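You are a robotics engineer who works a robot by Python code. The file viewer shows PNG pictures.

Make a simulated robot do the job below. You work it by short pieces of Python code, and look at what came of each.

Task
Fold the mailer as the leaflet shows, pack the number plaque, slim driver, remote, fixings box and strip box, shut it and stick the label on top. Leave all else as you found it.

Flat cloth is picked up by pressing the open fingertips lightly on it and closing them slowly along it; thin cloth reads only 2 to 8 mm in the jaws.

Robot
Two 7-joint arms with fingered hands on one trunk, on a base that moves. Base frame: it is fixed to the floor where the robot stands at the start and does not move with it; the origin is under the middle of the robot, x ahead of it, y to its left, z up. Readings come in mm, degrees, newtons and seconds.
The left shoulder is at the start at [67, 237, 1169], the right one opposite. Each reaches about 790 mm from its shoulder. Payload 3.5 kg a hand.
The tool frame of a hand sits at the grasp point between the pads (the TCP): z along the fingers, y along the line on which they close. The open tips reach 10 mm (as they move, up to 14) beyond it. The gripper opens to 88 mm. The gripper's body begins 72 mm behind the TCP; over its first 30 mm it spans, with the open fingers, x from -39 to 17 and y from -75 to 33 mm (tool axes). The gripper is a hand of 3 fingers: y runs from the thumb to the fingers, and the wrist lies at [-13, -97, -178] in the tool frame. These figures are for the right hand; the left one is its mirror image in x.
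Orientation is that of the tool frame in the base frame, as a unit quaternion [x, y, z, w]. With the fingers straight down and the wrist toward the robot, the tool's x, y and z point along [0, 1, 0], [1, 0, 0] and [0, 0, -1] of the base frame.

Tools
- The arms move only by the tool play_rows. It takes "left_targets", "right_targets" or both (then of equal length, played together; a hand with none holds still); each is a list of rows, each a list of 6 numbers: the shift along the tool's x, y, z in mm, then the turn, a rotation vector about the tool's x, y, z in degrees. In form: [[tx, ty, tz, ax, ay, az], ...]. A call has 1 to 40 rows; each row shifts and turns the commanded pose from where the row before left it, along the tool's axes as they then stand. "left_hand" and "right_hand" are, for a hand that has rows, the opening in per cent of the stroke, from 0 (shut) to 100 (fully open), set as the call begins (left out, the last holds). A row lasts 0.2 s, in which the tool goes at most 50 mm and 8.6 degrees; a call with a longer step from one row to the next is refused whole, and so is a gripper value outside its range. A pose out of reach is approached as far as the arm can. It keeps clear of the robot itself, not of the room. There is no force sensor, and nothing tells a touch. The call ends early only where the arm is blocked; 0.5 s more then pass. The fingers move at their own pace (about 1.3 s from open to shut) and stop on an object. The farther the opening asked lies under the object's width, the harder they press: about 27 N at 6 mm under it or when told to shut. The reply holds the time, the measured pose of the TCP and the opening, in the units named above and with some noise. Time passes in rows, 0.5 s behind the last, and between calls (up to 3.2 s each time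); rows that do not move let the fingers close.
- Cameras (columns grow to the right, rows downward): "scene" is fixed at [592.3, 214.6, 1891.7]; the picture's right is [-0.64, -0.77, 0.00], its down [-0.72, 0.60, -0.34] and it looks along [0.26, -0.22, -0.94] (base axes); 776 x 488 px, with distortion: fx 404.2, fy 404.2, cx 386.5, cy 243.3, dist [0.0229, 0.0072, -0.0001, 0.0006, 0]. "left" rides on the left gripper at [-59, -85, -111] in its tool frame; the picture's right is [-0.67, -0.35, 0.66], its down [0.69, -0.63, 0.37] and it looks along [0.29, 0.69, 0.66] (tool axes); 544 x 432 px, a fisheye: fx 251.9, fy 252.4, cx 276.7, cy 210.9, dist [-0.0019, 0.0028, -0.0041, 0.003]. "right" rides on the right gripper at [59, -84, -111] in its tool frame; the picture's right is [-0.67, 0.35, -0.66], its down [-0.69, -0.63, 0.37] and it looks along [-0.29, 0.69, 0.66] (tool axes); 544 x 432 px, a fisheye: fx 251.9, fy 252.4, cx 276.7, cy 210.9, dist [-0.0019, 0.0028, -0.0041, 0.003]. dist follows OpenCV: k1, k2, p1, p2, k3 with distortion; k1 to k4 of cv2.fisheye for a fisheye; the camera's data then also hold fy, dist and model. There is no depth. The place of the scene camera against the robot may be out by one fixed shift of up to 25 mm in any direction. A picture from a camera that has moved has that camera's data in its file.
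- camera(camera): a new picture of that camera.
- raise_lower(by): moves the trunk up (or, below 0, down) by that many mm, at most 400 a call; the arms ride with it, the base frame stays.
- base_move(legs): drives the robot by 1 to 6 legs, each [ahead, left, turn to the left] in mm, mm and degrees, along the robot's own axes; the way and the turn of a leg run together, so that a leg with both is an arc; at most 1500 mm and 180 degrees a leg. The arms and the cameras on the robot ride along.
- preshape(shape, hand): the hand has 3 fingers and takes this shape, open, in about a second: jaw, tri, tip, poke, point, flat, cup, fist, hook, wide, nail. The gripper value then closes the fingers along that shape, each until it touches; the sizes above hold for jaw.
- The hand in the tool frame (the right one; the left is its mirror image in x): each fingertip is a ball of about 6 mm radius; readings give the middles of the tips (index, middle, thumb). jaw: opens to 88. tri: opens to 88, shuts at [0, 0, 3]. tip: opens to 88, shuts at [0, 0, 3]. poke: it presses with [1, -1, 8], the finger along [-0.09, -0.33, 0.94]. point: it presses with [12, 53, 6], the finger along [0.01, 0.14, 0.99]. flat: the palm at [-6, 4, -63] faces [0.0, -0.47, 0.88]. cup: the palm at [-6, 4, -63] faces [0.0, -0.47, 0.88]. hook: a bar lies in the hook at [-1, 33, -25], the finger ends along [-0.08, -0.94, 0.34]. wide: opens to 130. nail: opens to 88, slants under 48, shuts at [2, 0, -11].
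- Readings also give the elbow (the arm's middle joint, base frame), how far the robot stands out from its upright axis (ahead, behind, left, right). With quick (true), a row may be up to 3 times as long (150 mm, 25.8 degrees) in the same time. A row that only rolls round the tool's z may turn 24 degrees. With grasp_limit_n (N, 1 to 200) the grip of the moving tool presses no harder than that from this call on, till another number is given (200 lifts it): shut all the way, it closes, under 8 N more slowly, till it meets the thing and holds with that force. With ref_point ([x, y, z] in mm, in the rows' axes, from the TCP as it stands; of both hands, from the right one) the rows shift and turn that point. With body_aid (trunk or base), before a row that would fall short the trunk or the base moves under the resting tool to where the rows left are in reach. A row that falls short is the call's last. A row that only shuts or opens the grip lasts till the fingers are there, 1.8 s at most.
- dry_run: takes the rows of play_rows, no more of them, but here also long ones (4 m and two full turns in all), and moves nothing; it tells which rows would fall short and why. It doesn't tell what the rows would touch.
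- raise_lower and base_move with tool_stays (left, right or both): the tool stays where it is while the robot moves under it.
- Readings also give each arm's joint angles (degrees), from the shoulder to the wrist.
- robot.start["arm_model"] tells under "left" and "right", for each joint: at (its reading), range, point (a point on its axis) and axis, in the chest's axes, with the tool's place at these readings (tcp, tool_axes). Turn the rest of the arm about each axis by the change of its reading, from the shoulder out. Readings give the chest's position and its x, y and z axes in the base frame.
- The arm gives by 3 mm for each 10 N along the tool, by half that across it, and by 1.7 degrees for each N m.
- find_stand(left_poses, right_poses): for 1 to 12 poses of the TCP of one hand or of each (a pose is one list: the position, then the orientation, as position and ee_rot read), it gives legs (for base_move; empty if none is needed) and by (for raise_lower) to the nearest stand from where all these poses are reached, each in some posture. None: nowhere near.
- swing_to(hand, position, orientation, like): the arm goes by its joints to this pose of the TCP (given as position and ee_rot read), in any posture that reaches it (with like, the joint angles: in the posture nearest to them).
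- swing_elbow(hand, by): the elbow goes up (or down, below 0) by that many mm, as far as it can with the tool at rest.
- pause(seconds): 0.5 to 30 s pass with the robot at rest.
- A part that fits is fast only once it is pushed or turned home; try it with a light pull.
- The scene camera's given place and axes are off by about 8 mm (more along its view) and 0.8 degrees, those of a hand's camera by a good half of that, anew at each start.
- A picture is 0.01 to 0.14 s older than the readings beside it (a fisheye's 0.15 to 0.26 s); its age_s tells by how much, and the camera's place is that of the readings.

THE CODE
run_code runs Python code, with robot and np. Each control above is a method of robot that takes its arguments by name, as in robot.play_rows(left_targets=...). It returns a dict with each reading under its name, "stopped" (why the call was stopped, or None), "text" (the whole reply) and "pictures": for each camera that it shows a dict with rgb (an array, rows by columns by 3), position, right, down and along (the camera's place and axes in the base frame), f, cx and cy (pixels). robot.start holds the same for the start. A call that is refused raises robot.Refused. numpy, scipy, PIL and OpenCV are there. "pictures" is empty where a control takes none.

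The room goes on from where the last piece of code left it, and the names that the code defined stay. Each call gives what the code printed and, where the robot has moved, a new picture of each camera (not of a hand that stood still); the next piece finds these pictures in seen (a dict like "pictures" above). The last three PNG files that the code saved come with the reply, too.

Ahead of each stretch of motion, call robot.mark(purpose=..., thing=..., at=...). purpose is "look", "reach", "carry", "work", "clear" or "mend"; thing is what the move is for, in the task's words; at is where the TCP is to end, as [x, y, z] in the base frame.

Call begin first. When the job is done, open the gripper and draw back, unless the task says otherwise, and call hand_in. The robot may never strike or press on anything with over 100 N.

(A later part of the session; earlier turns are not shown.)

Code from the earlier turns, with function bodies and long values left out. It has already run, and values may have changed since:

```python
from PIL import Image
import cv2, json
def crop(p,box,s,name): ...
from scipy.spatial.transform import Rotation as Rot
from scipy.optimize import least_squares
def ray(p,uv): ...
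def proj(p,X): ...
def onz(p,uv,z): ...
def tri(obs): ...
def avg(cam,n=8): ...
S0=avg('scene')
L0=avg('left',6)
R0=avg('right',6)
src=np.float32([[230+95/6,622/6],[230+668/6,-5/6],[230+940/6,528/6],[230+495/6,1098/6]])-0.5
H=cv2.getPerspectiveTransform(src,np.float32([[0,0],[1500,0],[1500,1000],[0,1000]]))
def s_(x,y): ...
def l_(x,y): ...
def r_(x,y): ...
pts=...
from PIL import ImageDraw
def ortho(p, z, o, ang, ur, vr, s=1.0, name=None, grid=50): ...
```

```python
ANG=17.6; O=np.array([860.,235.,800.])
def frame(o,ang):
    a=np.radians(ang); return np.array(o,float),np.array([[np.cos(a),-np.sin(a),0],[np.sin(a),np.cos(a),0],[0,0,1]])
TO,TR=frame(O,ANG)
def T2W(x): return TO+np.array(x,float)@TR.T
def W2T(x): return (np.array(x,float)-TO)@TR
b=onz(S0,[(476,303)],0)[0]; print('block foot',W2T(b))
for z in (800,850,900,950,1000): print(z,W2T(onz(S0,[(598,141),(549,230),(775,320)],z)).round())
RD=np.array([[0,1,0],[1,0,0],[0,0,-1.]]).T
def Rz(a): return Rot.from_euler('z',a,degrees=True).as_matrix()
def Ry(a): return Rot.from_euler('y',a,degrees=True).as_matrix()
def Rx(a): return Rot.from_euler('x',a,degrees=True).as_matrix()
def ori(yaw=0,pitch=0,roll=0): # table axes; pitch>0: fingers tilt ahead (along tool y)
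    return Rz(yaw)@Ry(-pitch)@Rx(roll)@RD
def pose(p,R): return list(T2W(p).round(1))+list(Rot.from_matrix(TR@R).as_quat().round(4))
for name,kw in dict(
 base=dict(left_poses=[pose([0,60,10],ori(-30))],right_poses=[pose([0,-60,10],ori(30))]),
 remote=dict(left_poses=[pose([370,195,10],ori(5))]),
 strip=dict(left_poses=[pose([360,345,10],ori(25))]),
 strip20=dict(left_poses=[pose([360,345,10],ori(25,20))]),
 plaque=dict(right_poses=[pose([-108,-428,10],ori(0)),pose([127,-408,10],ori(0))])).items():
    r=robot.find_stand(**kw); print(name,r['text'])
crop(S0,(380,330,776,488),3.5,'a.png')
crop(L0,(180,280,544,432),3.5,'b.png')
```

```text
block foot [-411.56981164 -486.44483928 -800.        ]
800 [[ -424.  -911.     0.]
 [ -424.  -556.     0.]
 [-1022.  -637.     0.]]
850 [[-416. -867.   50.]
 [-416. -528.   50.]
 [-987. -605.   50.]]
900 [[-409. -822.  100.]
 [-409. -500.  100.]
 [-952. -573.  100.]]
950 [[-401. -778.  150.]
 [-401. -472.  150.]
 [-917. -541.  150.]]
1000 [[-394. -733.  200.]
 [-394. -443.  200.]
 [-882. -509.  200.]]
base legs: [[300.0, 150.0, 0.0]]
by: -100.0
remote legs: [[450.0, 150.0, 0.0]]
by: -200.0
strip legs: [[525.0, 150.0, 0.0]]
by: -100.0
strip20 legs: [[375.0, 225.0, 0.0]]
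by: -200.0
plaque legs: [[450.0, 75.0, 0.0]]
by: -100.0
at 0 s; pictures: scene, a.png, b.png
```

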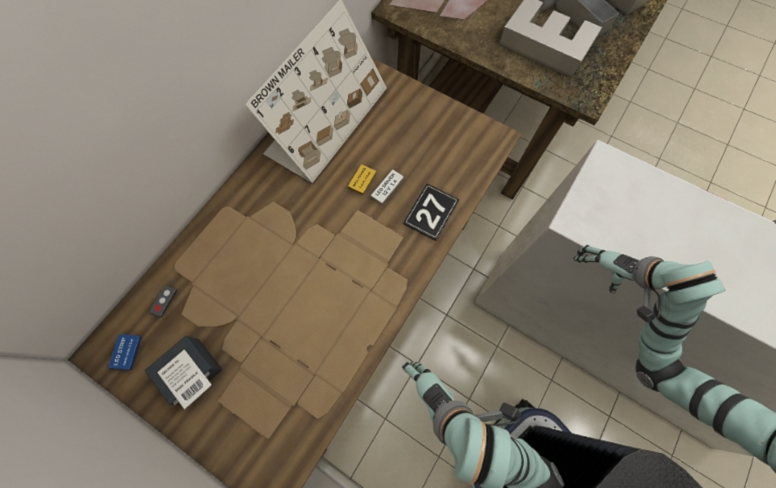

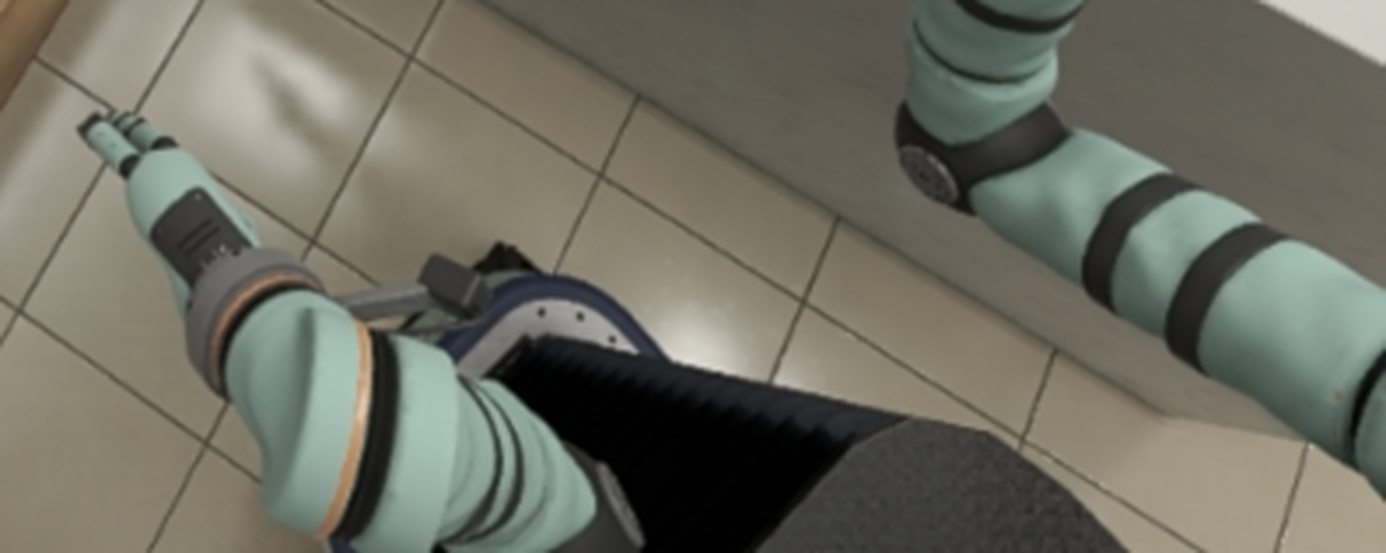

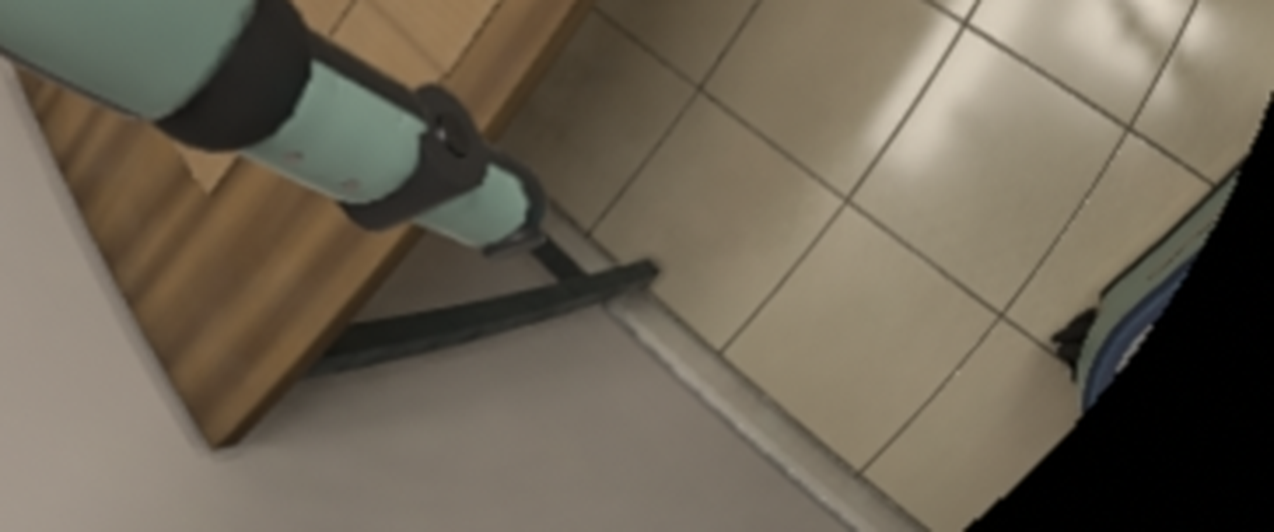

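```python
AM=robot.start['arm_model']
ST=dict(robot.start)
def chest(st=None):
    st=st or ST; return np.array(st['chest position']),np.array(st['chest axes']).T
def fk(h,q,ch=None):
    m=AM[h];R=np.eye(3);t=np.zeros(3);pts=[]
    for i in range(7):
        a=np.array(m['axis'][i]);a=a/np.linalg.norm(a);p=np.array(m['point'][i])
        pts.append(R@p+t)
        Ri=Rot.from_rotvec(a*np.radians(q[i]-m['at'][i])).as_matrix()
        t=t+R@(p-Ri@p);R=R@Ri
    P=R@np.array(m['tcp'])+t;Q=R@np.array(m['tool_axes']).T
    c,C=ch or chest()
    return C@P+c,C@Q,[C@x+c for x in pts]
for h in('left','right'):
    P_,Q_,pp=fk(h,ST[h+'_joint angles']);print(h,P_.round(1),ST[h+'_position'],pp[3].round(),pp[5].round())
r=robot.dry_run(right_targets=[[50,100,0,0,0,0],[0,0,0,0,0,-45]],left_targets=[[0,-50,50,0,0,0],[0,0,0,0,0,45]])
print({k:v for k,v in r.items() if k!='pictures'})
crop(L0,(0,130,360,400),3.5,'a.png')
crop(R0,(200,130,544,400),3.5,'b.png')
crop(S0,(560,220,776,420),6,'c.png')
```

```text
left [ 553.5  163.1 1091.6] [556.8, 161.5, 1089.4] [ 308.  117. 1031.] [ 456.  176. 1269.]
right [ 493.6 -296.5  993. ] [498.8, -298.8, 990.5] [ 249. -270.  927.] [ 396. -309. 1171.]
{'stopped': None, 'text': "left hand would fall short: row 1, 2 (row 1: the arm would meet the robot's body; short by 24.0 mm and 0.0 degrees; another posture of the arm reaches the last pose; with body_aid the robot looks for a place from which the rows are in reach)\nleft fingertips at the last pose, as now bent (base frame): [[537.0, 124.0, 1039.0], [547.0, 133.0, 1038.0], [470.0, 198.0, 1040.0]]\nright fingertips at the last pose, as now bent (base frame): [[626.0, -209.0, 991.0], [637.0, -218.0, 990.0], [560.0, -283.0, 992.0]]", 'left hand would fall short': "row 1, 2 (row 1: the arm would meet the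 robot's body; short by 24.0 mm and 0.0 degrees; another posture of the arm reaches the last pose; with body_aid the robot looks for a place from which the rows are in reach)", 'left fingertips at the last pose, as now bent (base frame)': [[537.0, 124.0, 1039.0], [547.0, 133.0, 1038.0], [470.0, 198.0, 1040.0]], 'right fingertips at the last pose, as now bent (base frame)': [[626.0, -209.0, 991.0], [637.0, -218.0, 990.0], [560.0, -283.0, 992.0]]}
at 0 s; pictures: scene, a.png, b.png, c.png
```

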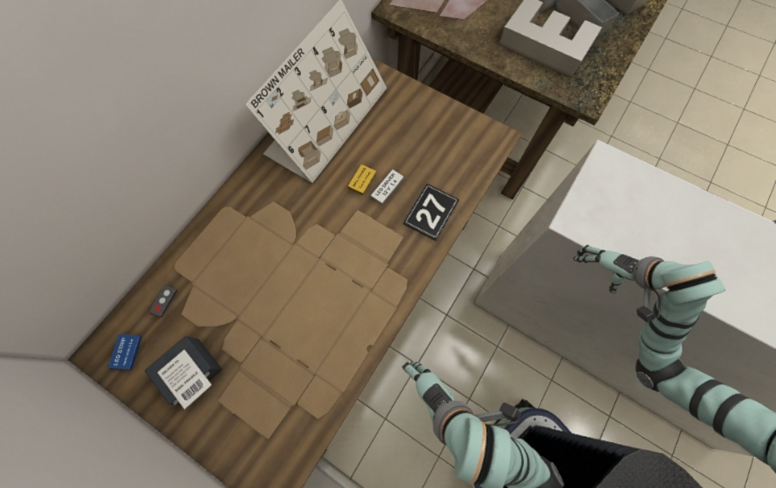

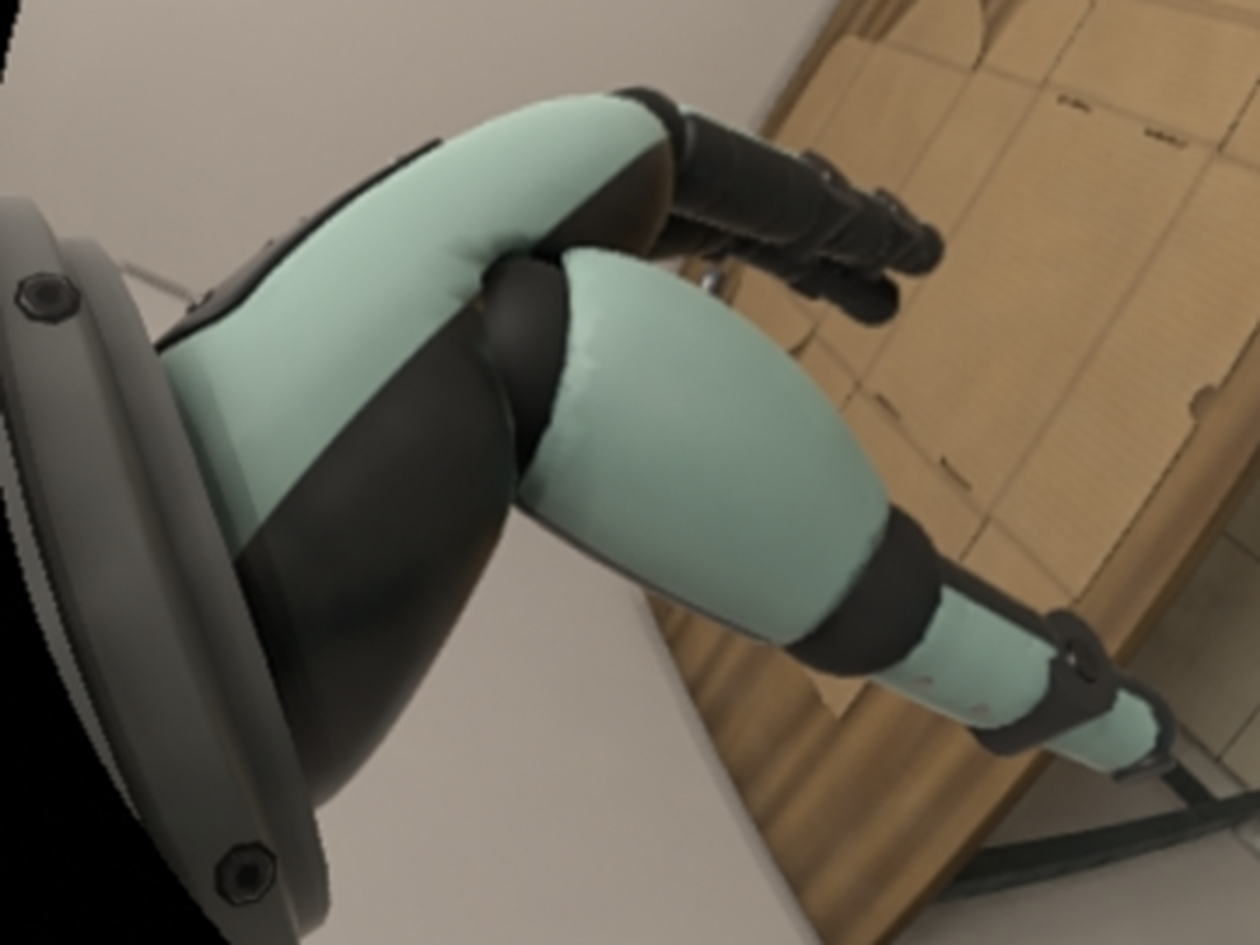

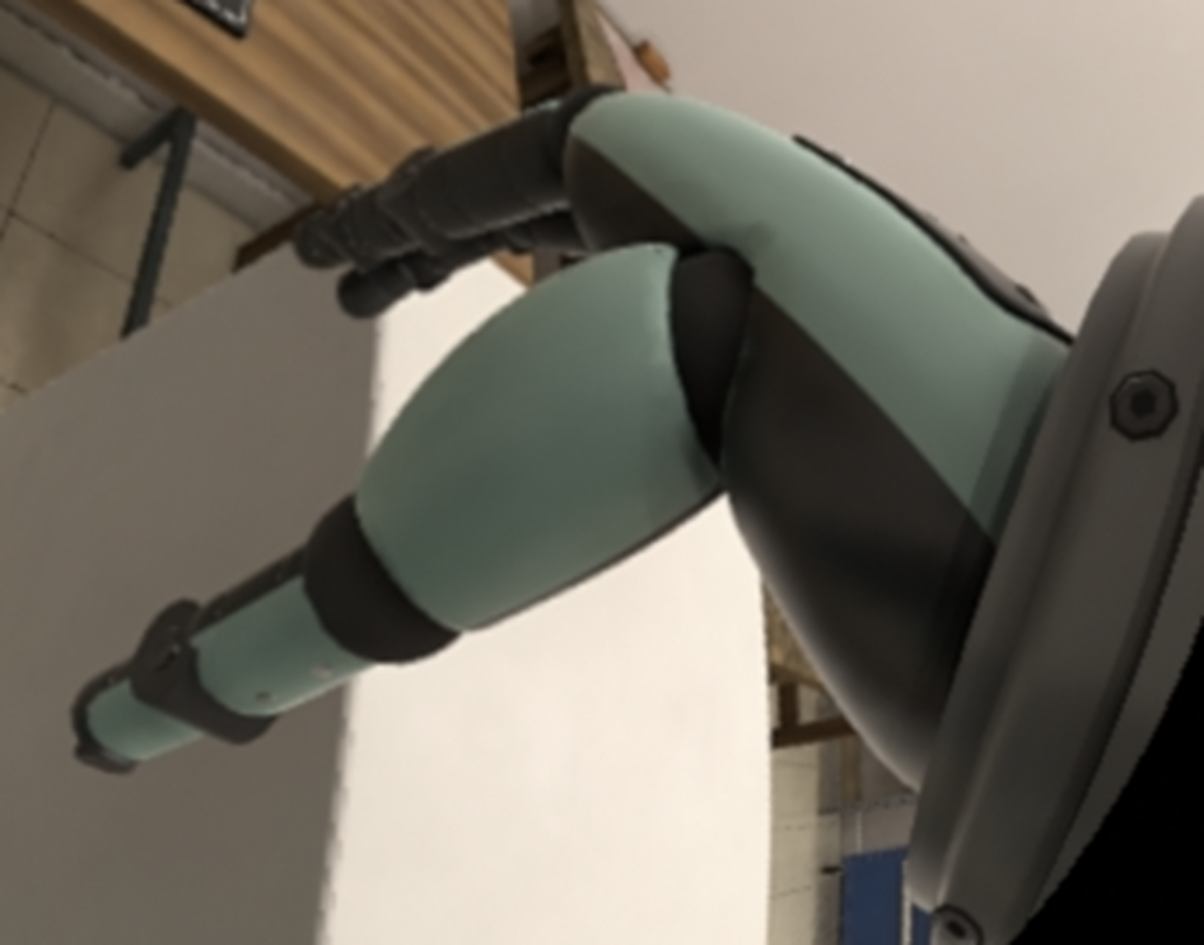

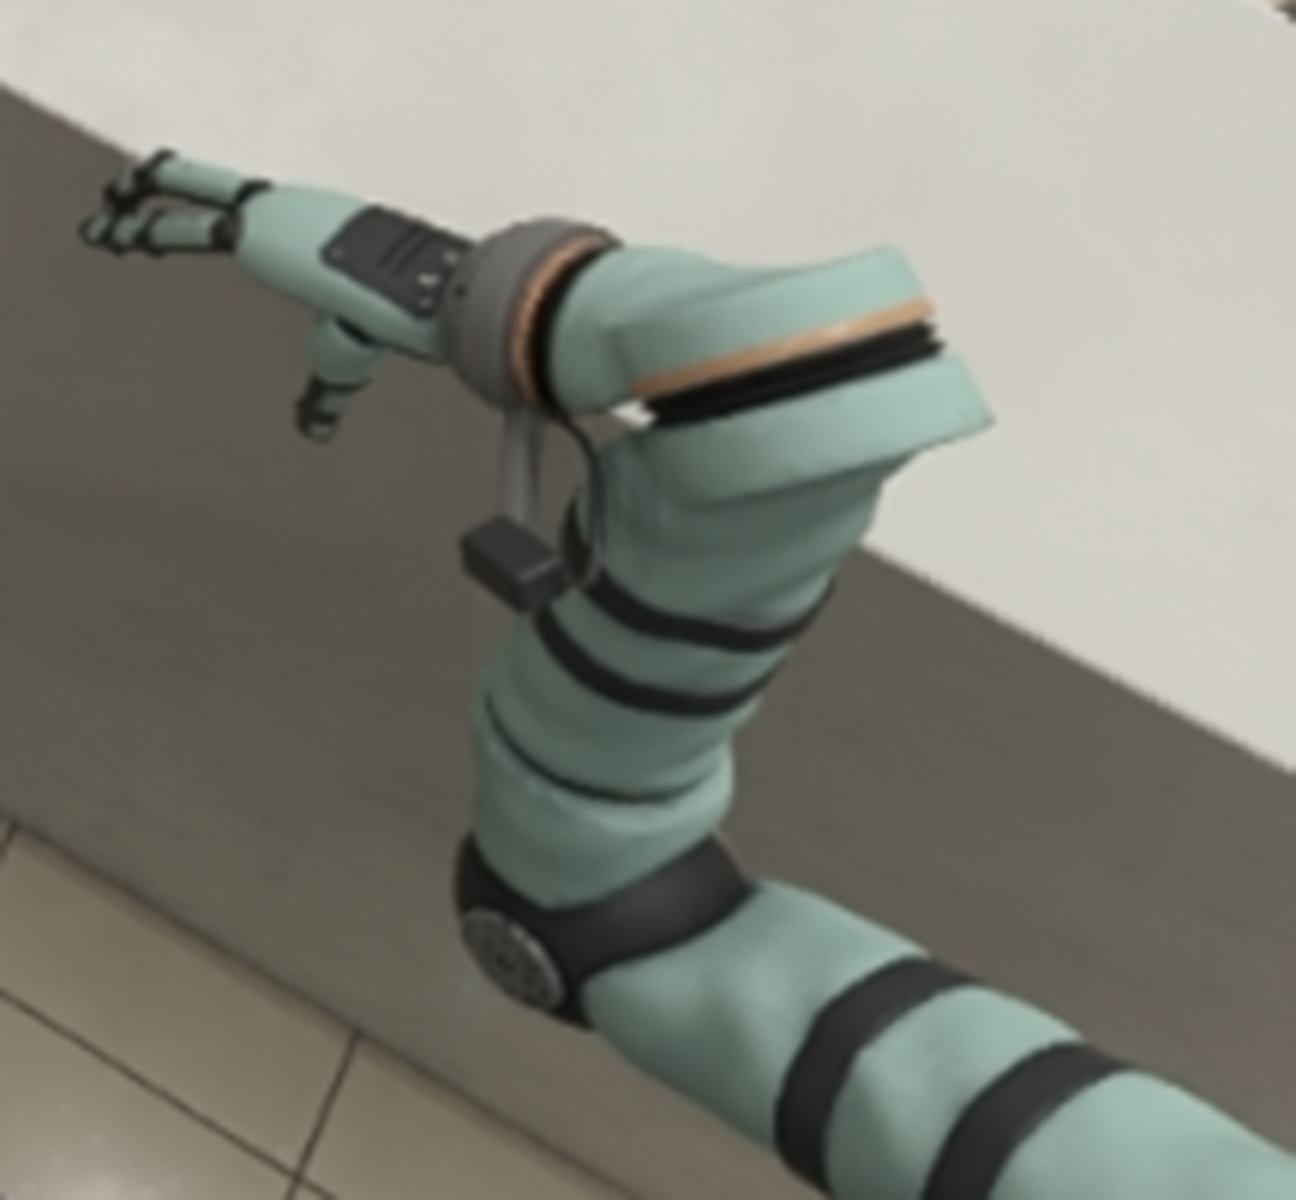

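```python
CMD={}
def upd(r):
    for k,v in r.items():
        if k not in('pictures','text'): ST[k]=v
def meas(h,st=None):
    st=st or ST
    return W2T(st[h+'_position']),TR.T@Rot.from_quat(st[h+'_ee_rot']).as_matrix()
def sync(*hs):
    for h in hs or('left','right'): CMD[h]=meas(h)
def basepose():
    x,y,a=ST['robot x, y, heading']; t=W2T([x,y,800]); return t[0],t[1],a-ANG
def leg(u,v,a=0):
    x,y,h=ST['robot x, y, heading']; d=T2W([u,v,0])[:2]-np.array([x,y]); d=Rz(-h)[:2,:2]@d
    return [float(d[0]),float(d[1]),float(a+ANG-h)]
def mark(p,thing,at): robot.mark(purpose=p,thing=thing,at=[float(x) for x in T2W(at).round(0)])
def rep():
    print('t',ST.get('clock'),'stopped',ST.get('stopped'),'base',np.round(basepose(),1),'chest z',ST['chest position'][2])
    for h in('left','right'):
        p,R=meas(h); s=''
        if h in CMD: s=' err %s rot %s'%((p-CMD[h][0]).round(1),np.degrees(Rot.from_matrix(R@CMD[h][1].T).as_rotvec()).round(1))
        print(h,p.round(1),s,'w',ST[h+'_gripper_width'],ST[h+'_shape'],'elbow',W2T(ST[h+'_elbow']).round(),'q',np.round(ST[h+'_joint angles']))
        print('    tips',ST[h+'_fingertips'],'->',(p+np.array(ST[h+'_fingertips'])@R.T).round(1).tolist())
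VIEWS=[('scene',S0,None),('left',L0,dict(ST)),('right',R0,dict(ST))]
l=leg(-580,-10); print(l)
# the leg is given along the robot's own (turning) axes: take the arc into account
th=np.radians(l[2]); M=np.array([[np.sin(th),-(1-np.cos(th))],[1-np.cos(th),np.sin(th)]])/th
print('as arc',np.linalg.solve(M,l[:2]))
a=np.linalg.solve(M,l[:2])
mark('reach','mailer',[-20,140,290])
r=robot.base_move(legs=[[float(a[0]),float(a[1]),l[2]]]);upd(r);sync();rep()
print(r['text'])
```

```text
[310.05465865916767, 46.45248024723137, 17.5]
as arc [314.734561   -1.2596115]
t 2.7 stopped None base [-5.797e+02 -1.370e+01 -2.000e-01] chest z 1162.4
left [-23.4 148.7 287.7]  err [0. 0. 0.] rot [0. 0. 0.] w 87.6 jaw elbow [-272.  106.  232.] q [  70.  -14.   27.  104.   37. -156.   51.]
    tips [[-5.0, 48.2, 2.0], [9.7, 50.3, 3.0], [0.5, -50.5, 1.4]] -> [[24.8, 143.8, 285.5], [26.9, 158.5, 284.5], [-73.9, 149.2, 286.5]]
right [ -84.2 -310.7  190.1]  err [0. 0. 0.] rot [0. 0. 0.] w 87.6 jaw elbow [-332. -285.  128.] q [  41.    9.   22.  120.   78. -161.   64.]
    tips [[5.0, 49.1, 2.4], [-9.3, 50.2, 3.2], [-0.4, -50.7, 0.9]] -> [[-35.1, -305.8, 187.6], [-34.0, -320.1, 186.8], [-134.9, -311.0, 189.3]]
clock: 2.7
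left_position: [792.7, 369.7, 1087.7]
left_ee_rot: [0.59, 0.807, -0.001, -0.002]
left_gripper_width: 87.6
left_shape: jaw
left_fingertips: [[-5.0, 48.2, 2.0], [9.7, 50.3, 3.0], [0.5, -50.5, 1.4]]
left_joint angles: [69.8, -14.5, 27.1, 104.1, 37.3, -155.5, 50.7]
left_elbow: [568.4, 254.0, 1032.0]
right_position: [873.7, -86.6, 990.1]
right_ee_rot: [0.591, 0.806, -0.001, 0.0]
right_gripper_width: 87.6
right_shape: jaw
right_fingertips: [[5.0, 49.1, 2.4], [-9.3, 50.2, 3.2], [-0.4, -50.7, 0.9]]
right_joint angles: [40.9, 9.1, 22.2, 120.0, 77.6, -160.9, 63.6]
right_elbow: [629.7, -137.1, 928.2]
trunk travel left (down, up): [-239.0, 215.0]
robot x, y, heading: [311.6, 46.7, 17.4]
stands out: [622.0, 252.0, 318.0, 365.0]
chest position: [320.8, 49.0, 1162.4]
chest axes: [[0.9455, 0.2995, -0.1277], [-0.3019, 0.9533, 0.0006], [0.1219, 0.038, 0.9918]]
at 3 s; pictures: scene, right, left
```

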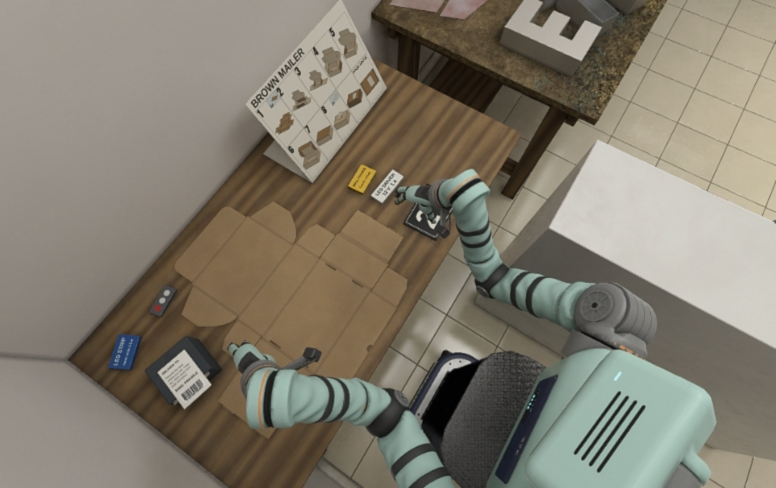

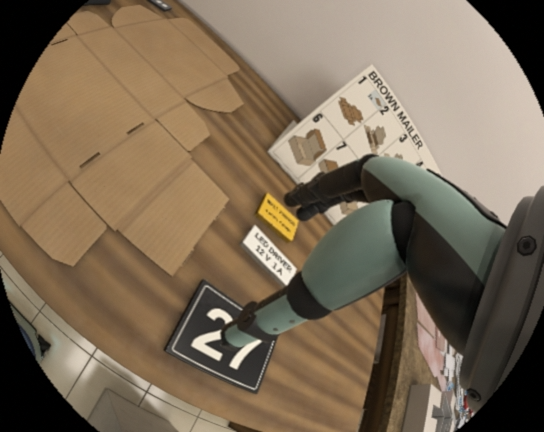

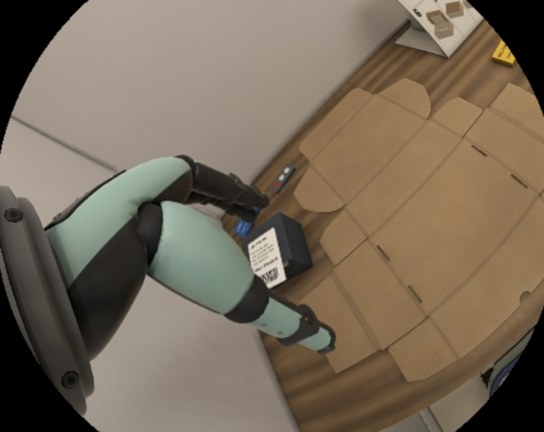

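```python
def grab(cam,n=4):
    p=avg(cam,n); p['cam']=cam; return p
L1=grab('left');R1=grab('right');S1=grab('scene')
S0['cam']='scene';L0['cam']='left';R0['cam']='right'
for z in (800,900,1000,1100,1200): print(z,W2T(onz(S1,[(470,410),(530,400),(580,350)],z)).round().tolist())
print('base front',W2T(onz(S1,[(420,385),(410,405)],200)).round())
CAL={c:np.zeros(6) for c in('scene','left','right')}
def cor(p,cal=None):
    c=(cal or CAL)[p['cam']]
    B=np.stack([p['right'],p['down'],p['along']],1); u,_,vt=np.linalg.svd(B);B=u@vt
    q=dict(p);q['position']=p['position']+B@c[:3];B=B@Rot.from_rotvec(np.radians(c[3:])).as_matrix()
    q['right'],q['down'],q['along']=B.T; return q
def patch(p,uv,w,half,s=1.0):
    g=np.arange(-half,half+.01,1/s); UU,VV=np.meshgrid(uv[0]-g,uv[1]-g,indexing='ij')
    X=T2W(np.stack([UU,VV,np.full_like(UU,w)],-1).reshape(-1,3))
    m=proj(p,X).reshape(len(g),len(g),2).astype(np.float32)
    return cv2.remap(p['rgb'],m[...,0],m[...,1],cv2.INTER_CUBIC),m
def tor(p,w,ur,vr,s,name=None,grid=50): return ortho(p,800+w,TO[:2],ANG,ur,vr,s,name,grid)
tor(cor(L1),0,(-220,460),(-520,400),1.5,'a.png');tor(cor(R1),0,(-220,460),(-520,400),1.5,'b.png')
```

```text
800 [[-462.0, -10.0, 0.0], [-577.0, -111.0, 0.0], [-633.0, -292.0, 0.0]]
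900 [[-444.0, -3.0, 100.0], [-548.0, -95.0, 100.0], [-599.0, -259.0, 100.0]]
1000 [[-426.0, 3.0, 200.0], [-519.0, -80.0, 200.0], [-565.0, -227.0, 200.0]]
1100 [[-407.0, 10.0, 300.0], [-490.0, -64.0, 300.0], [-531.0, -195.0, 300.0]]
1200 [[-389.0, 16.0, 400.0], [-461.0, -48.0, 400.0], [-497.0, -162.0, 400.0]]
base front [[-364.  -22. -600.]
 [-369.   61. -600.]]
at 3 s; pictures: a.png, b.png
```

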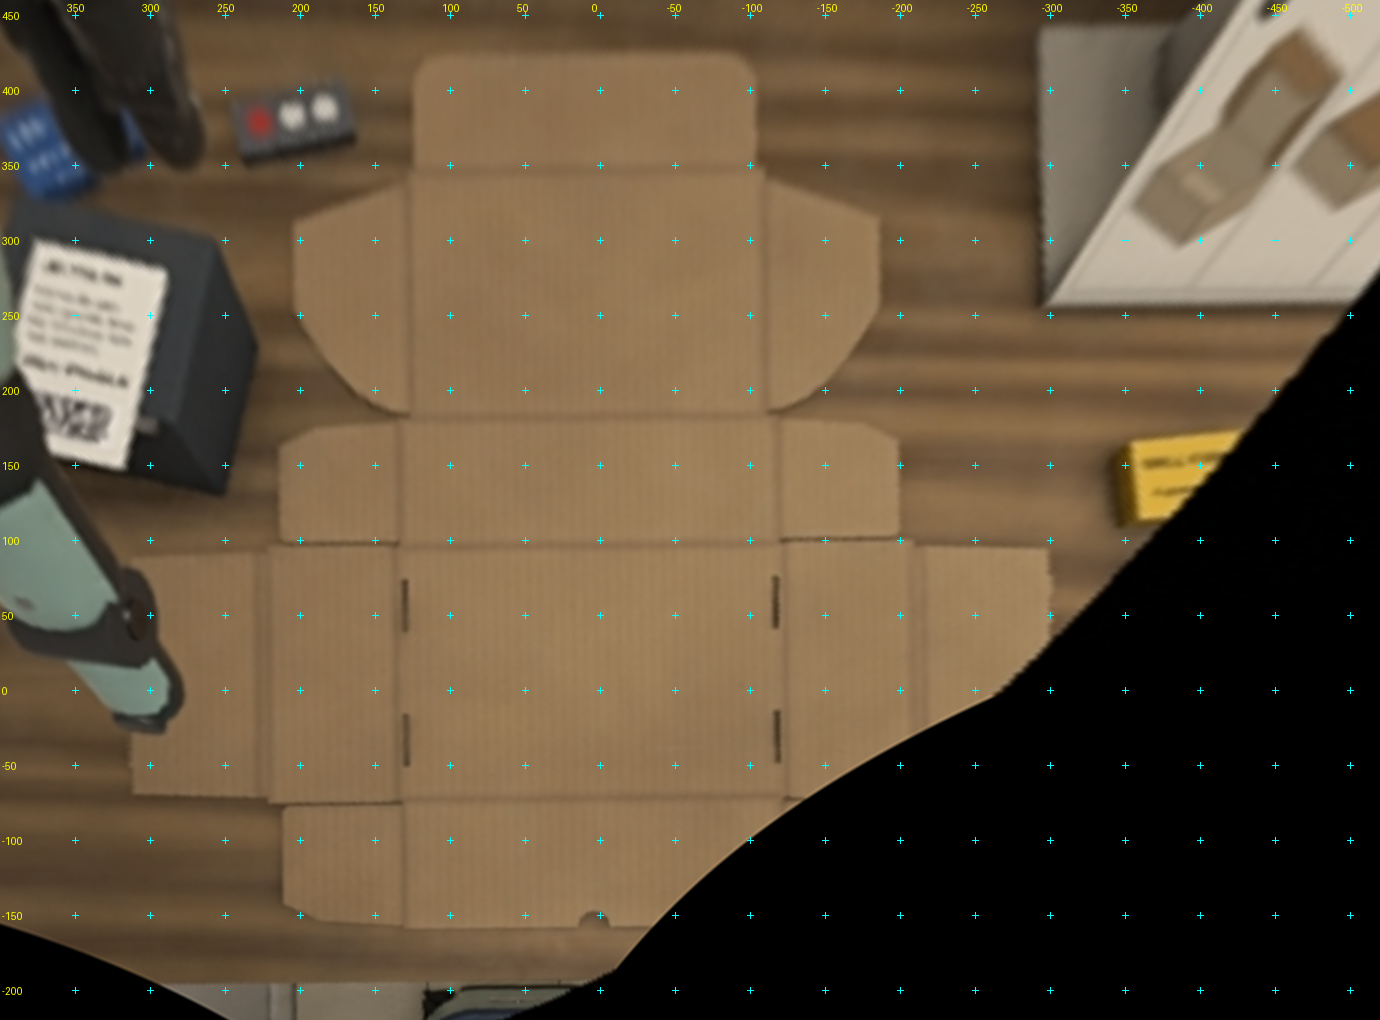

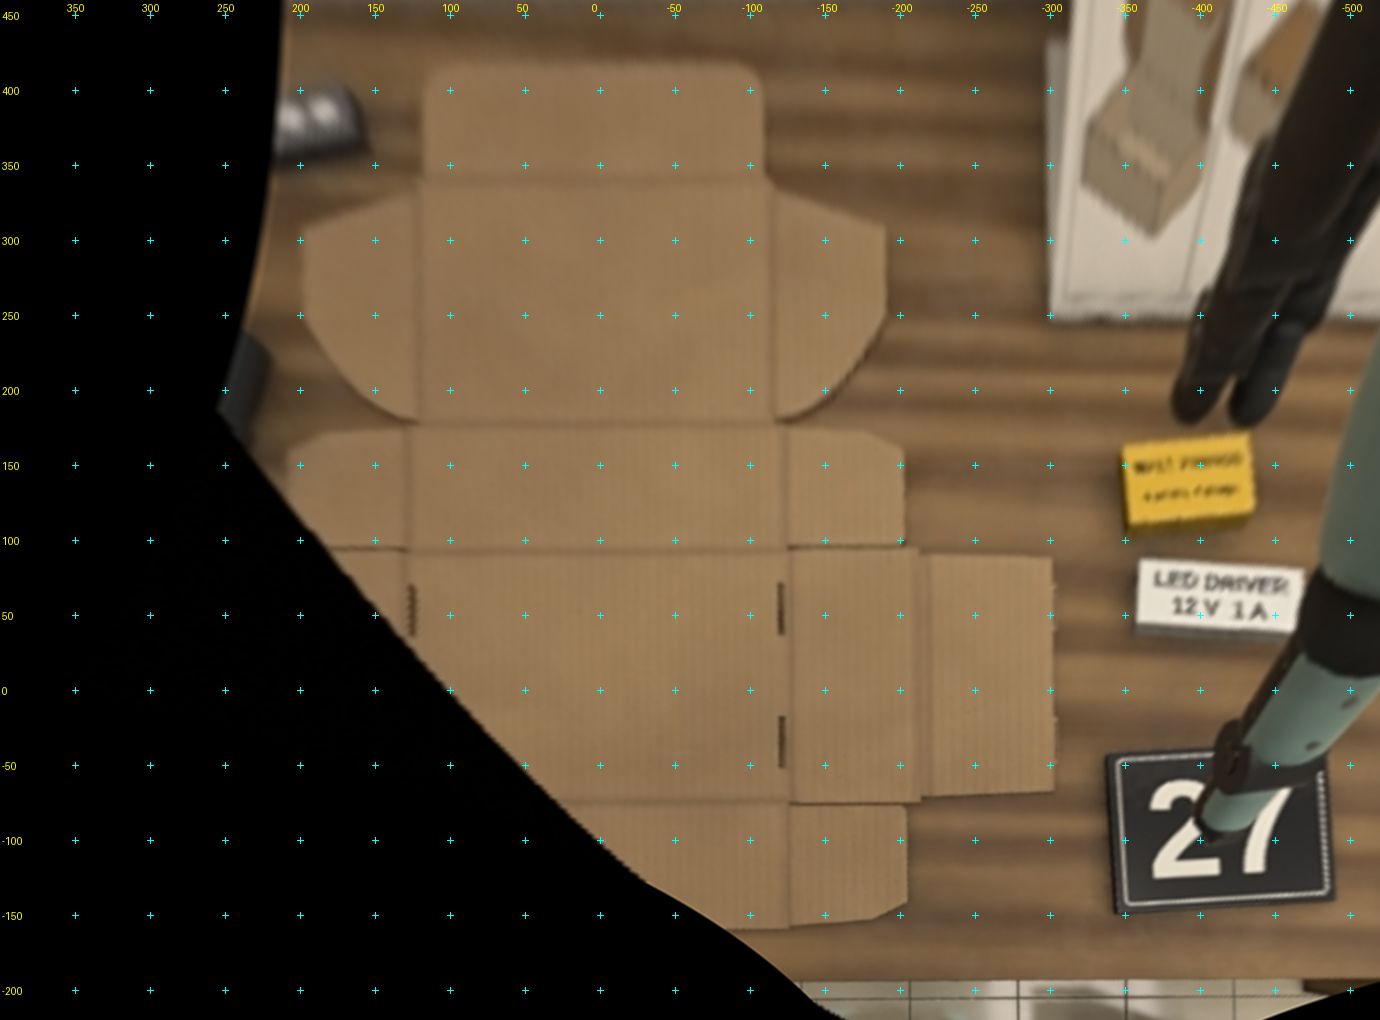

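```python
# features in blank coordinates (origin base centre)
FE=[]
for s in(1,-1):
    FE+=[(45,s*123),(-45,s*123),(85,s*128),(-85,s*128),(84,s*212),(-84,s*212),(80,s*305),(-80,s*305),(160,s*198),(-160,s*198),(170,s*124),(333,s*116),(300,s*195),(405,s*108)]
FE+=[(-166,0)]
FE=np.array(FE,float)
def hp(im,s):
    g=im.astype(np.float32).mean(2); g=np.log(g+5); g=cv2.GaussianBlur(g,(0,0),s); return g-cv2.GaussianBlur(g,(0,0),8)
def match(pa,ca,pb,cb,w,half=20,srch=10,sm=1.2):
    A,ma=patch(pa,ca,w,half);B,mb=patch(pb,cb,w,half+srch)
    if A.min(2).min()<3 and A.mean(2).min()<5 or B[srch:-srch,srch:-srch].mean(2).min()<5: return None
    c=cv2.matchTemplate(hp(B,sm),hp(A,sm),cv2.TM_CCOEFF_NORMED); i,j=np.unravel_index(c.argmax(),c.shape)
    if min(i,j)==0 or max(i,j)==2*srch: return None
    di=.5*(c[i-1,j]-c[i+1,j])/(c[i-1,j]-2*c[i,j]+c[i+1,j]);dj=.5*(c[i,j-1]-c[i,j+1])/(c[i,j-1]-2*c[i,j]+c[i,j+1])
    return np.array([cb[0]-(i+di-srch),cb[1]-(j+dj-srch)]),c[i,j]
VS=[S0,L0,R0,L1,R1]
def collect(VS,refoff,off,w):
    OBS=[]
    for k,f in enumerate(FE):
        ps=cor(S0); OBS.append((0,k,proj(ps,T2W([*(f+refoff),w]))[0]))
        for vi,p in enumerate(VS):
            if vi==0: continue
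            m=match(ps,f+refoff,cor(p),f+off,w)
            if m is not None and m[1]>0.7: OBS.append((vi,k,proj(cor(p),T2W([*m[0],w]))[0]))
    return OBS
def BA(VS,OBS,w0=0,wsig=30,extra=None):
    cams=['scene','left','right'];nv=len(VS)
    def un(x): return {c:x[6*i:6*i+6] for i,c in enumerate(cams)},x[18],x[19:19+2*len(FE)].reshape(-1,2),x[19+2*len(FE):].reshape(-1,6)
    by={}
    for vi,k,uv in OBS: by.setdefault(vi,[]).append((k,uv))
    def res(x,raw=False):
        cal,w,F,pv=un(x);out=[];rr={}
        for vi,o in by.items():
            p=VS[vi];c=dict(cal);c[p['cam']]=cal[p['cam']]+(pv[vi] if p['cam']!='scene' else 0)
            ks=[k for k,_ in o];e=proj(cor(p,c),T2W(np.c_[F[ks],np.full(len(ks),w)]))-np.array([u for _,u in o]);out.append(e.ravel()/0.3);rr[vi]=e
        if raw: return rr
        out+=[cal['scene']/[15,15,15,.8,.8,.8],cal['left']/[3,3,4,.4,.4,.4],cal['right']/[3,3,4,.4,.4,.4],[(w-w0)/wsig],(pv/[.4,.4,.4,.06,.06,.06]).ravel(),((F-FE)/100).ravel()]
        if extra: out.append(extra(cal))
        return np.concatenate(out)
    x0=np.r_[CAL['scene'],CAL['left'],CAL['right'],w0,(FE+[10,4]).ravel(),np.zeros(6*nv)]
    s=least_squares(res,x0,loss='soft_l1');cal,w,F,pv=un(s.x)
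    cov=np.linalg.inv(s.jac.T@s.jac);sd=np.sqrt(np.diag(cov))
    print('w',w.round(2),'+-',sd[18].round(2),'xy sd',sd[19:21].round(2));[print(c,cal[c].round(2)) for c in cams]
    print({vi:(len(e),np.sqrt((e**2).mean()).round(2)) for vi,e in res(s.x,True).items()})
    return cal,w,F
OBS=collect(VS,np.array([0,0]),np.array([10,5]),0)
cal,w,F=BA(VS,OBS)
print(np.c_[FE,F.round(1)])
```

```text
w -10.97 +- 3.45 xy sd [2.85 2.57]
scene [-1.224e+01 -5.840e+00  5.640e+00 -2.900e-01 -1.800e-01  1.000e-02]
left [-3.4   1.89  4.06  0.31  0.39  0.43]
right [ 1.56  1.2   0.26 -0.38  0.15  0.12]
{0: (29, np.float64(0.09)), 1: (21, np.float64(0.38)), 3: (24, np.float64(0.1)), 4: (17, np.float64(0.1)), 2: (1, np.float64(0.19))}
[[  45.   123.    61.3  130.5]
 [ -45.   123.   -29.6  130.2]
 [  85.   128.   101.4  135.5]
 [ -85.   128.   -70.   135.4]
 [  84.   212.   100.7  220.3]
 [ -84.   212.   -68.7  220.2]
 [  80.   305.    96.7  314.1]
 [ -80.   305.   -64.6  314.3]
 [ 160.   198.   177.8  205.6]
 [-160.   198.  -145.6  205.7]
 [ 170.   124.   187.3  131.6]
 [ 333.   116.   350.8  123.9]
 [ 300.   195.   318.5  203.1]
 [ 405.   108.   423.7  115.7]
 [  45.  -123.    61.5 -117. ]
 [ -45.  -123.   -29.8 -116.9]
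 [  85.  -128.   101.4 -122.4]
 [ -85.  -128.   -69.9 -122.5]
 [  84.  -212.   100.1 -206.6]
 [ -84.  -212.   -68.6 -206.7]
 [  80.  -305.    96.1 -299.9]
 [ -80.  -305.   -64.4 -299.7]
 [ 160.  -198.   176.9 -192.2]
 [-160.  -198.  -145.2 -191.9]
 [ 170.  -124.   186.8 -118.1]
 [ 333.  -116.   350.7 -109.4]
 [ 300.  -195.   317.5 -189.1]
 [ 405.  -108.   422.8 -101.9]
 [-166.     0.  -150.9    6.5]]
at 3 s; pictures: none, as the robot has not moved
```

```python
CAL.update(cal)
mark('reach','mailer front wall',[-170,-50,60])
r=robot.preshape(shape='nail',hand='right');upd(r);rep()
Rn=grab('right');crop(Rn,(200,130,544,400),3.5,'a.png')
LO=np.array(AM['left']['range'])[:,0];HI=np.array(AM['left']['range'])[:,1]
def chest_at(u,v,a=0,dz=0):
    R=TR@Rz(a); return T2W([u,v,0])+R@np.array([10.5,0,362+dz]), R@Ry(7.27)
def ik(h,p,R,q0,ch=None,it=30):
    q=np.array(q0,float);Pw=T2W(p);Rw=TR@R
    for _ in range(it):
        P_,Q_,pp=fk(h,q,ch);e=np.r_[(Pw-P_)/300,Rot.from_matrix(Rw@Q_.T).as_rotvec()]
        if np.linalg.norm(e)<1e-3: break
        J=np.zeros((6,7))
        for i in range(7):
            q2=q.copy();q2[i]+=.05;P2,Q2,_=fk(h,q2,ch);J[:,i]=np.r_[(P2-P_)/300,Rot.from_matrix(Q2@Q_.T).as_rotvec()]/np.radians(.05)
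        m=np.minimum(q-LO,HI-q);W=np.clip(m/20,.02,1)
        Jw=J*W;dq=W*(Jw.T@np.linalg.solve(Jw@Jw.T+1e-4*np.eye(6),e))
        n=np.abs(dq).max();dq*=min(1,.3/n);q=np.clip(q+np.degrees(dq),LO+.5,HI-.5)
    return q,np.linalg.norm(e),W2T(pp[3]),W2T(pp[5])
def interp(p0,R0,p1,R1,n):
    rv=Rot.from_matrix(R0.T@R1).as_rotvec()
    return [(p0+(np.array(p1)-p0)*s,R0@Rot.from_rotvec(rv*s).as_matrix()) for s in np.arange(1,n+1)/n]
def simway(h,wps,q=None,ch=None,start=None,n=5):
    q=np.array(ST[h+'_joint angles'] if q is None else q);cur=start or CMD[h]
    for p,R in wps:
        worst=0
        for a,b in interp(*cur,np.array(p,float),R,n):
            q,e,el,wr=ik(h,a,b,q,ch);worst=max(worst,e)
        cur=(np.array(p,float),R);print(h,np.round(p),'q',q.round(),'e %.3f'%worst,'elbow',el.round(),'wrist',wr.round())
    return q
np.set_printoptions(suppress=True,linewidth=160)
simway('left',[([45,90,50],ori(-45)),([45,90,0],ori(-45))])
simway('right',[([-150,-50,60],ori(0,20)),([-150,-50,0],ori(0,20)),([-20,-50,70],ori(0,0))]);
```

```text
t 3.6 stopped None base [-5.798e+02 -1.370e+01 -2.000e-01] chest z 1162.4
left [-24.9 147.3 290.4]  err [-1.5 -1.4  2.7] rot [0. 0. 0.] w 87.6 jaw elbow [-272.  106.  232.] q [  70.  -14.   27.  104.   37. -156.   51.]
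    tips [[-5.0, 48.2, 2.0], [9.7, 50.3, 3.0], [0.5, -50.5, 1.4]] -> [[23.3, 142.4, 288.2], [25.4, 157.1, 287.2], [-75.4, 147.8, 289.2]]
right [ -85.4 -311.5  190.6]  err [-1.2 -0.8  0.5] rot [ 0.2 -0.1 -0. ] w 85.9 nail elbow [-332. -285.  128.] q [  41.    9.   22.  120.   78. -161.   64.]
    tips [[0.0, 47.2, 1.6], [-7.7, -3.5, -38.0], [-0.4, -50.7, 0.9]] -> [[-38.2, -311.5, 189.0], [-88.9, -319.3, 228.6], [-136.1, -311.8, 189.7]]
left [45 90 50] q [ 52.   6.   2.  65.  56. -92.  -6.] e 0.001 elbow [-291.  218.  166.] wrist [-15. 168. 228.]
left [45 90  0] q [ 50.   6.   1.  58.  53. -82. -13.] e 0.001 elbow [-297.  218.  159.] wrist [-15. 168. 178.]
right [-150  -50   60] q [ 16.   6. -41. 121.  -0. -98.  72.] e 0.001 elbow [-465. -260.   63.] wrist [-302.  -63.  194.]
right [-150  -50    0] q [ 15.  10. -45. 113.  -6. -87.  78.] e 0.001 elbow [-472. -283.   63.] wrist [-302.  -63.  134.]
right [-20 -50  70] q [  43.   -2.  -17.   88.   27. -107.   63.] e 0.000 elbow [-337. -203.  128.] wrist [-117.  -63.  248.]
at 4 s; pictures: scene, a.png
```

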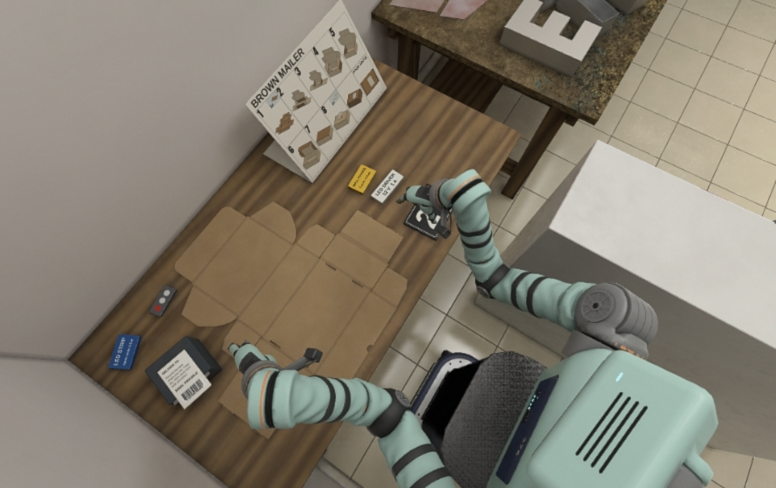

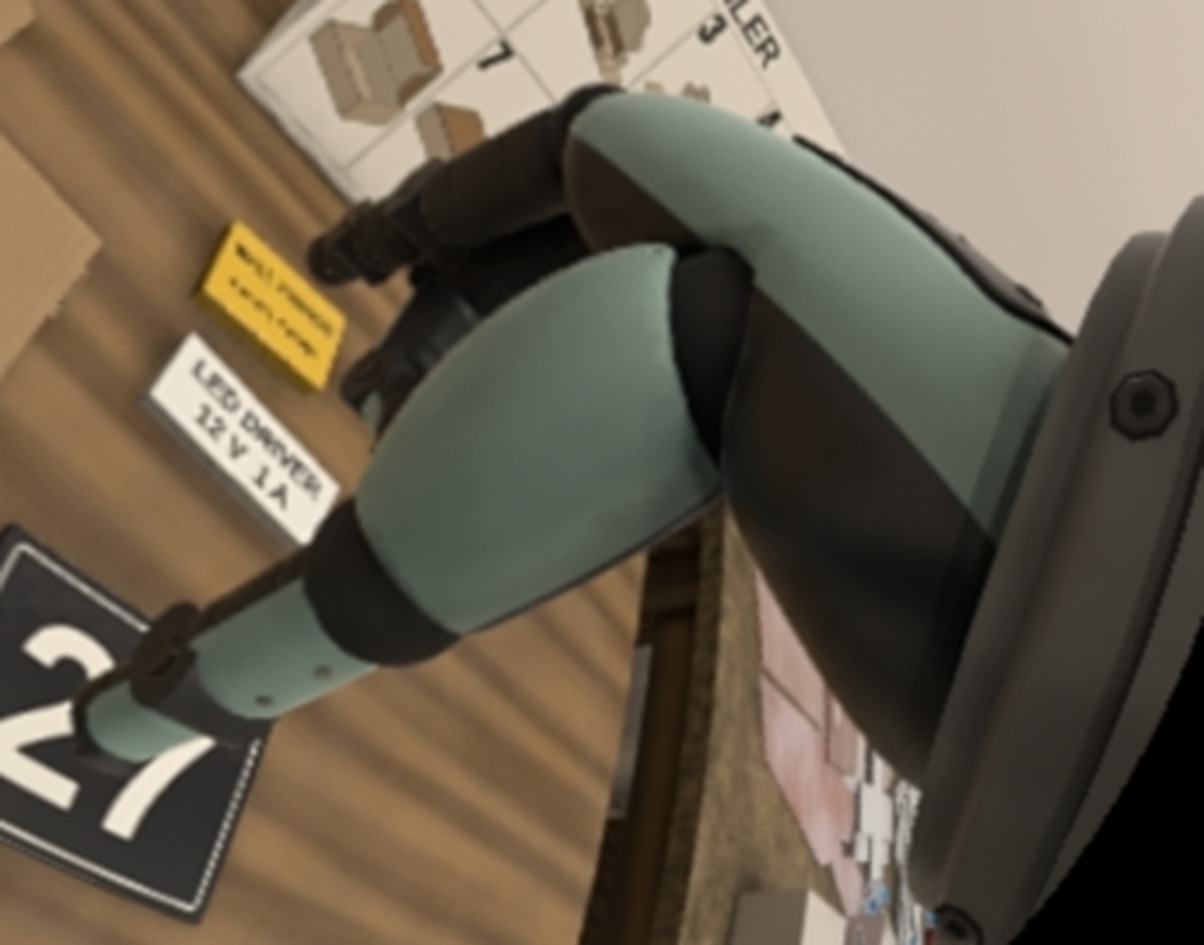

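```python
for i in range(3):
    r=robot.camera(camera='left'); print(r.keys() if i==0 else '',r['pictures']['left']['position'])
def path(start,wps,mm=35,deg=7.5,n=None):
    # piecewise straight way through waypoints, resampled evenly in 'time'
    segs=[];cur=start
    for wp in wps:
        p,R=np.array(wp[0],float),wp[1]; m_=wp[2] if len(wp)>2 else mm
        c=max(np.linalg.norm(p-cur[0])/m_,np.degrees(Rot.from_matrix(cur[1].T@R).magnitude())/deg,1e-6)
        segs.append((cur,(p,R),c));cur=(p,R)
    T=sum(s[2] for s in segs);N=max(int(np.ceil(T-1e-3)),1,n or 0);out=[]
    for t in np.arange(1,N+1)*T/N:
        for a,b,c in segs:
            if t<=c+1e-9: break
            t-=c
        s=min(t/c,1);out.append((a[0]+(b[0]-a[0])*s,a[1]@Rot.from_rotvec(Rot.from_matrix(a[1].T@b[1]).as_rotvec()*s).as_matrix()))
    return out
def rows(start,poses):
    out=[];p,R=start
    for q,Q in poses:
        out.append([float(x) for x in np.r_[R.T@(q-p),np.degrees(Rot.from_matrix(R.T@Q).as_rotvec())]]);p,R=q,Q
    return out
LOG=[]
def play(left=None,right=None,lh=None,rh=None,dry=False,pad=0,quiet=False,**kw):
    P={h:list(x) for h,x in(('left',left),('right',right)) if x is not None}
    N=max(len(x) for x in P.values())+pad
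    for h in P: P[h]+= [P[h][-1] if P[h] else CMD[h]]*(N-len(P[h]))
    if dry:
        st=max(1,int(np.ceil(N/40)));idx=list(range(N-1,-1,-st))[::-1]
        r=robot.dry_run(**{h+'_targets':rows(CMD[h],[P[h][i] for i in idx]) for h in P})
        bad={k:v for k,v in r.items() if 'short' in k};print('dry',N,'rows',bad or 'ok');return not bad
    for i in range(0,N,40):
        a={h+'_targets':rows(CMD[h],P[h][i:i+40]) for h in P}
        if lh is not None: a['left_hand']=lh
        if rh is not None: a['right_hand']=rh
        r=robot.play_rows(**a,**kw);upd(r);LOG.append(r)
        for h in P: CMD[h]=P[h][i:i+40][-1]
        if r['stopped'] or 'short' in r['text']:
            print('!!',r['text']);break
    if not quiet: rep()
    return r
def go(left=None,right=None,mm=35,deg=7.5,check=True,**kw):
    P={h:path(CMD[h],x,mm,deg) for h,x in(('left',left),('right',right)) if x is not None}
    N=max(len(x) for x in P.values())
    P={h:path(CMD[h],x,mm,deg,N) for h,x in(('left',left),('right',right)) if x is not None}
    if kw.get('dry'): return play(**P,**kw)
    if check and not play(**P,dry=True): raise RuntimeError('would fall short')
    return play(**P,**kw)
sync()
mark('reach','mailer base and front wall',[-150,-50,50])
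r=go(left=[([55,85,45],ori(-45))],right=[([-150,-50,50],ori(0,10))],rh=50,lh=70)
L2=grab('left');R2=grab('right')
crop(R2,(200,130,544,400),3.5,'a.png')
```

```text
dict_keys(['stopped', 'text', 'taken', 'pictures']) [ 729.8  287.3 1200.1]
 [ 729.8  287.3 1200.1]
 [ 729.8  287.3 1200.1]
dry 9 rows ok
t 6.7 stopped None base [-579.8  -13.7   -0.2] chest z 1162.5
left [53.1 86.8 44.6]  err [-1.9  1.8 -0.4] rot [ 0.  -0.1  0.1] w 61.0 jaw elbow [-284.  241.  175.] q [ 53.  12.  -9.  63.  62. -85.  -3.]
    tips [[-5.7, 37.7, 2.7], [8.8, 35.7, 3.1], [0.2, -38.2, 3.5]] -> [[75.8, 56.1, 41.9], [84.6, 67.8, 41.6], [26.2, 113.9, 41.1]]
right [-151.3  -50.8   50.6]  err [-1.3 -0.8  0.6] rot [-0.1 -0.2  0.2] w 43.9 nail elbow [-407. -288.   85.] q [  27.   13.  -44.  120.   24. -116.   88.]
    tips [[1.5, 28.2, -10.6], [-7.2, -3.4, -40.8], [0.1, -28.0, -12.2]] -> [[-125.4, -49.2, 66.0], [-161.8, -58.0, 90.2], [-181.0, -50.8, 57.7]]
at 7 s; pictures: scene, right, left, a.png
```

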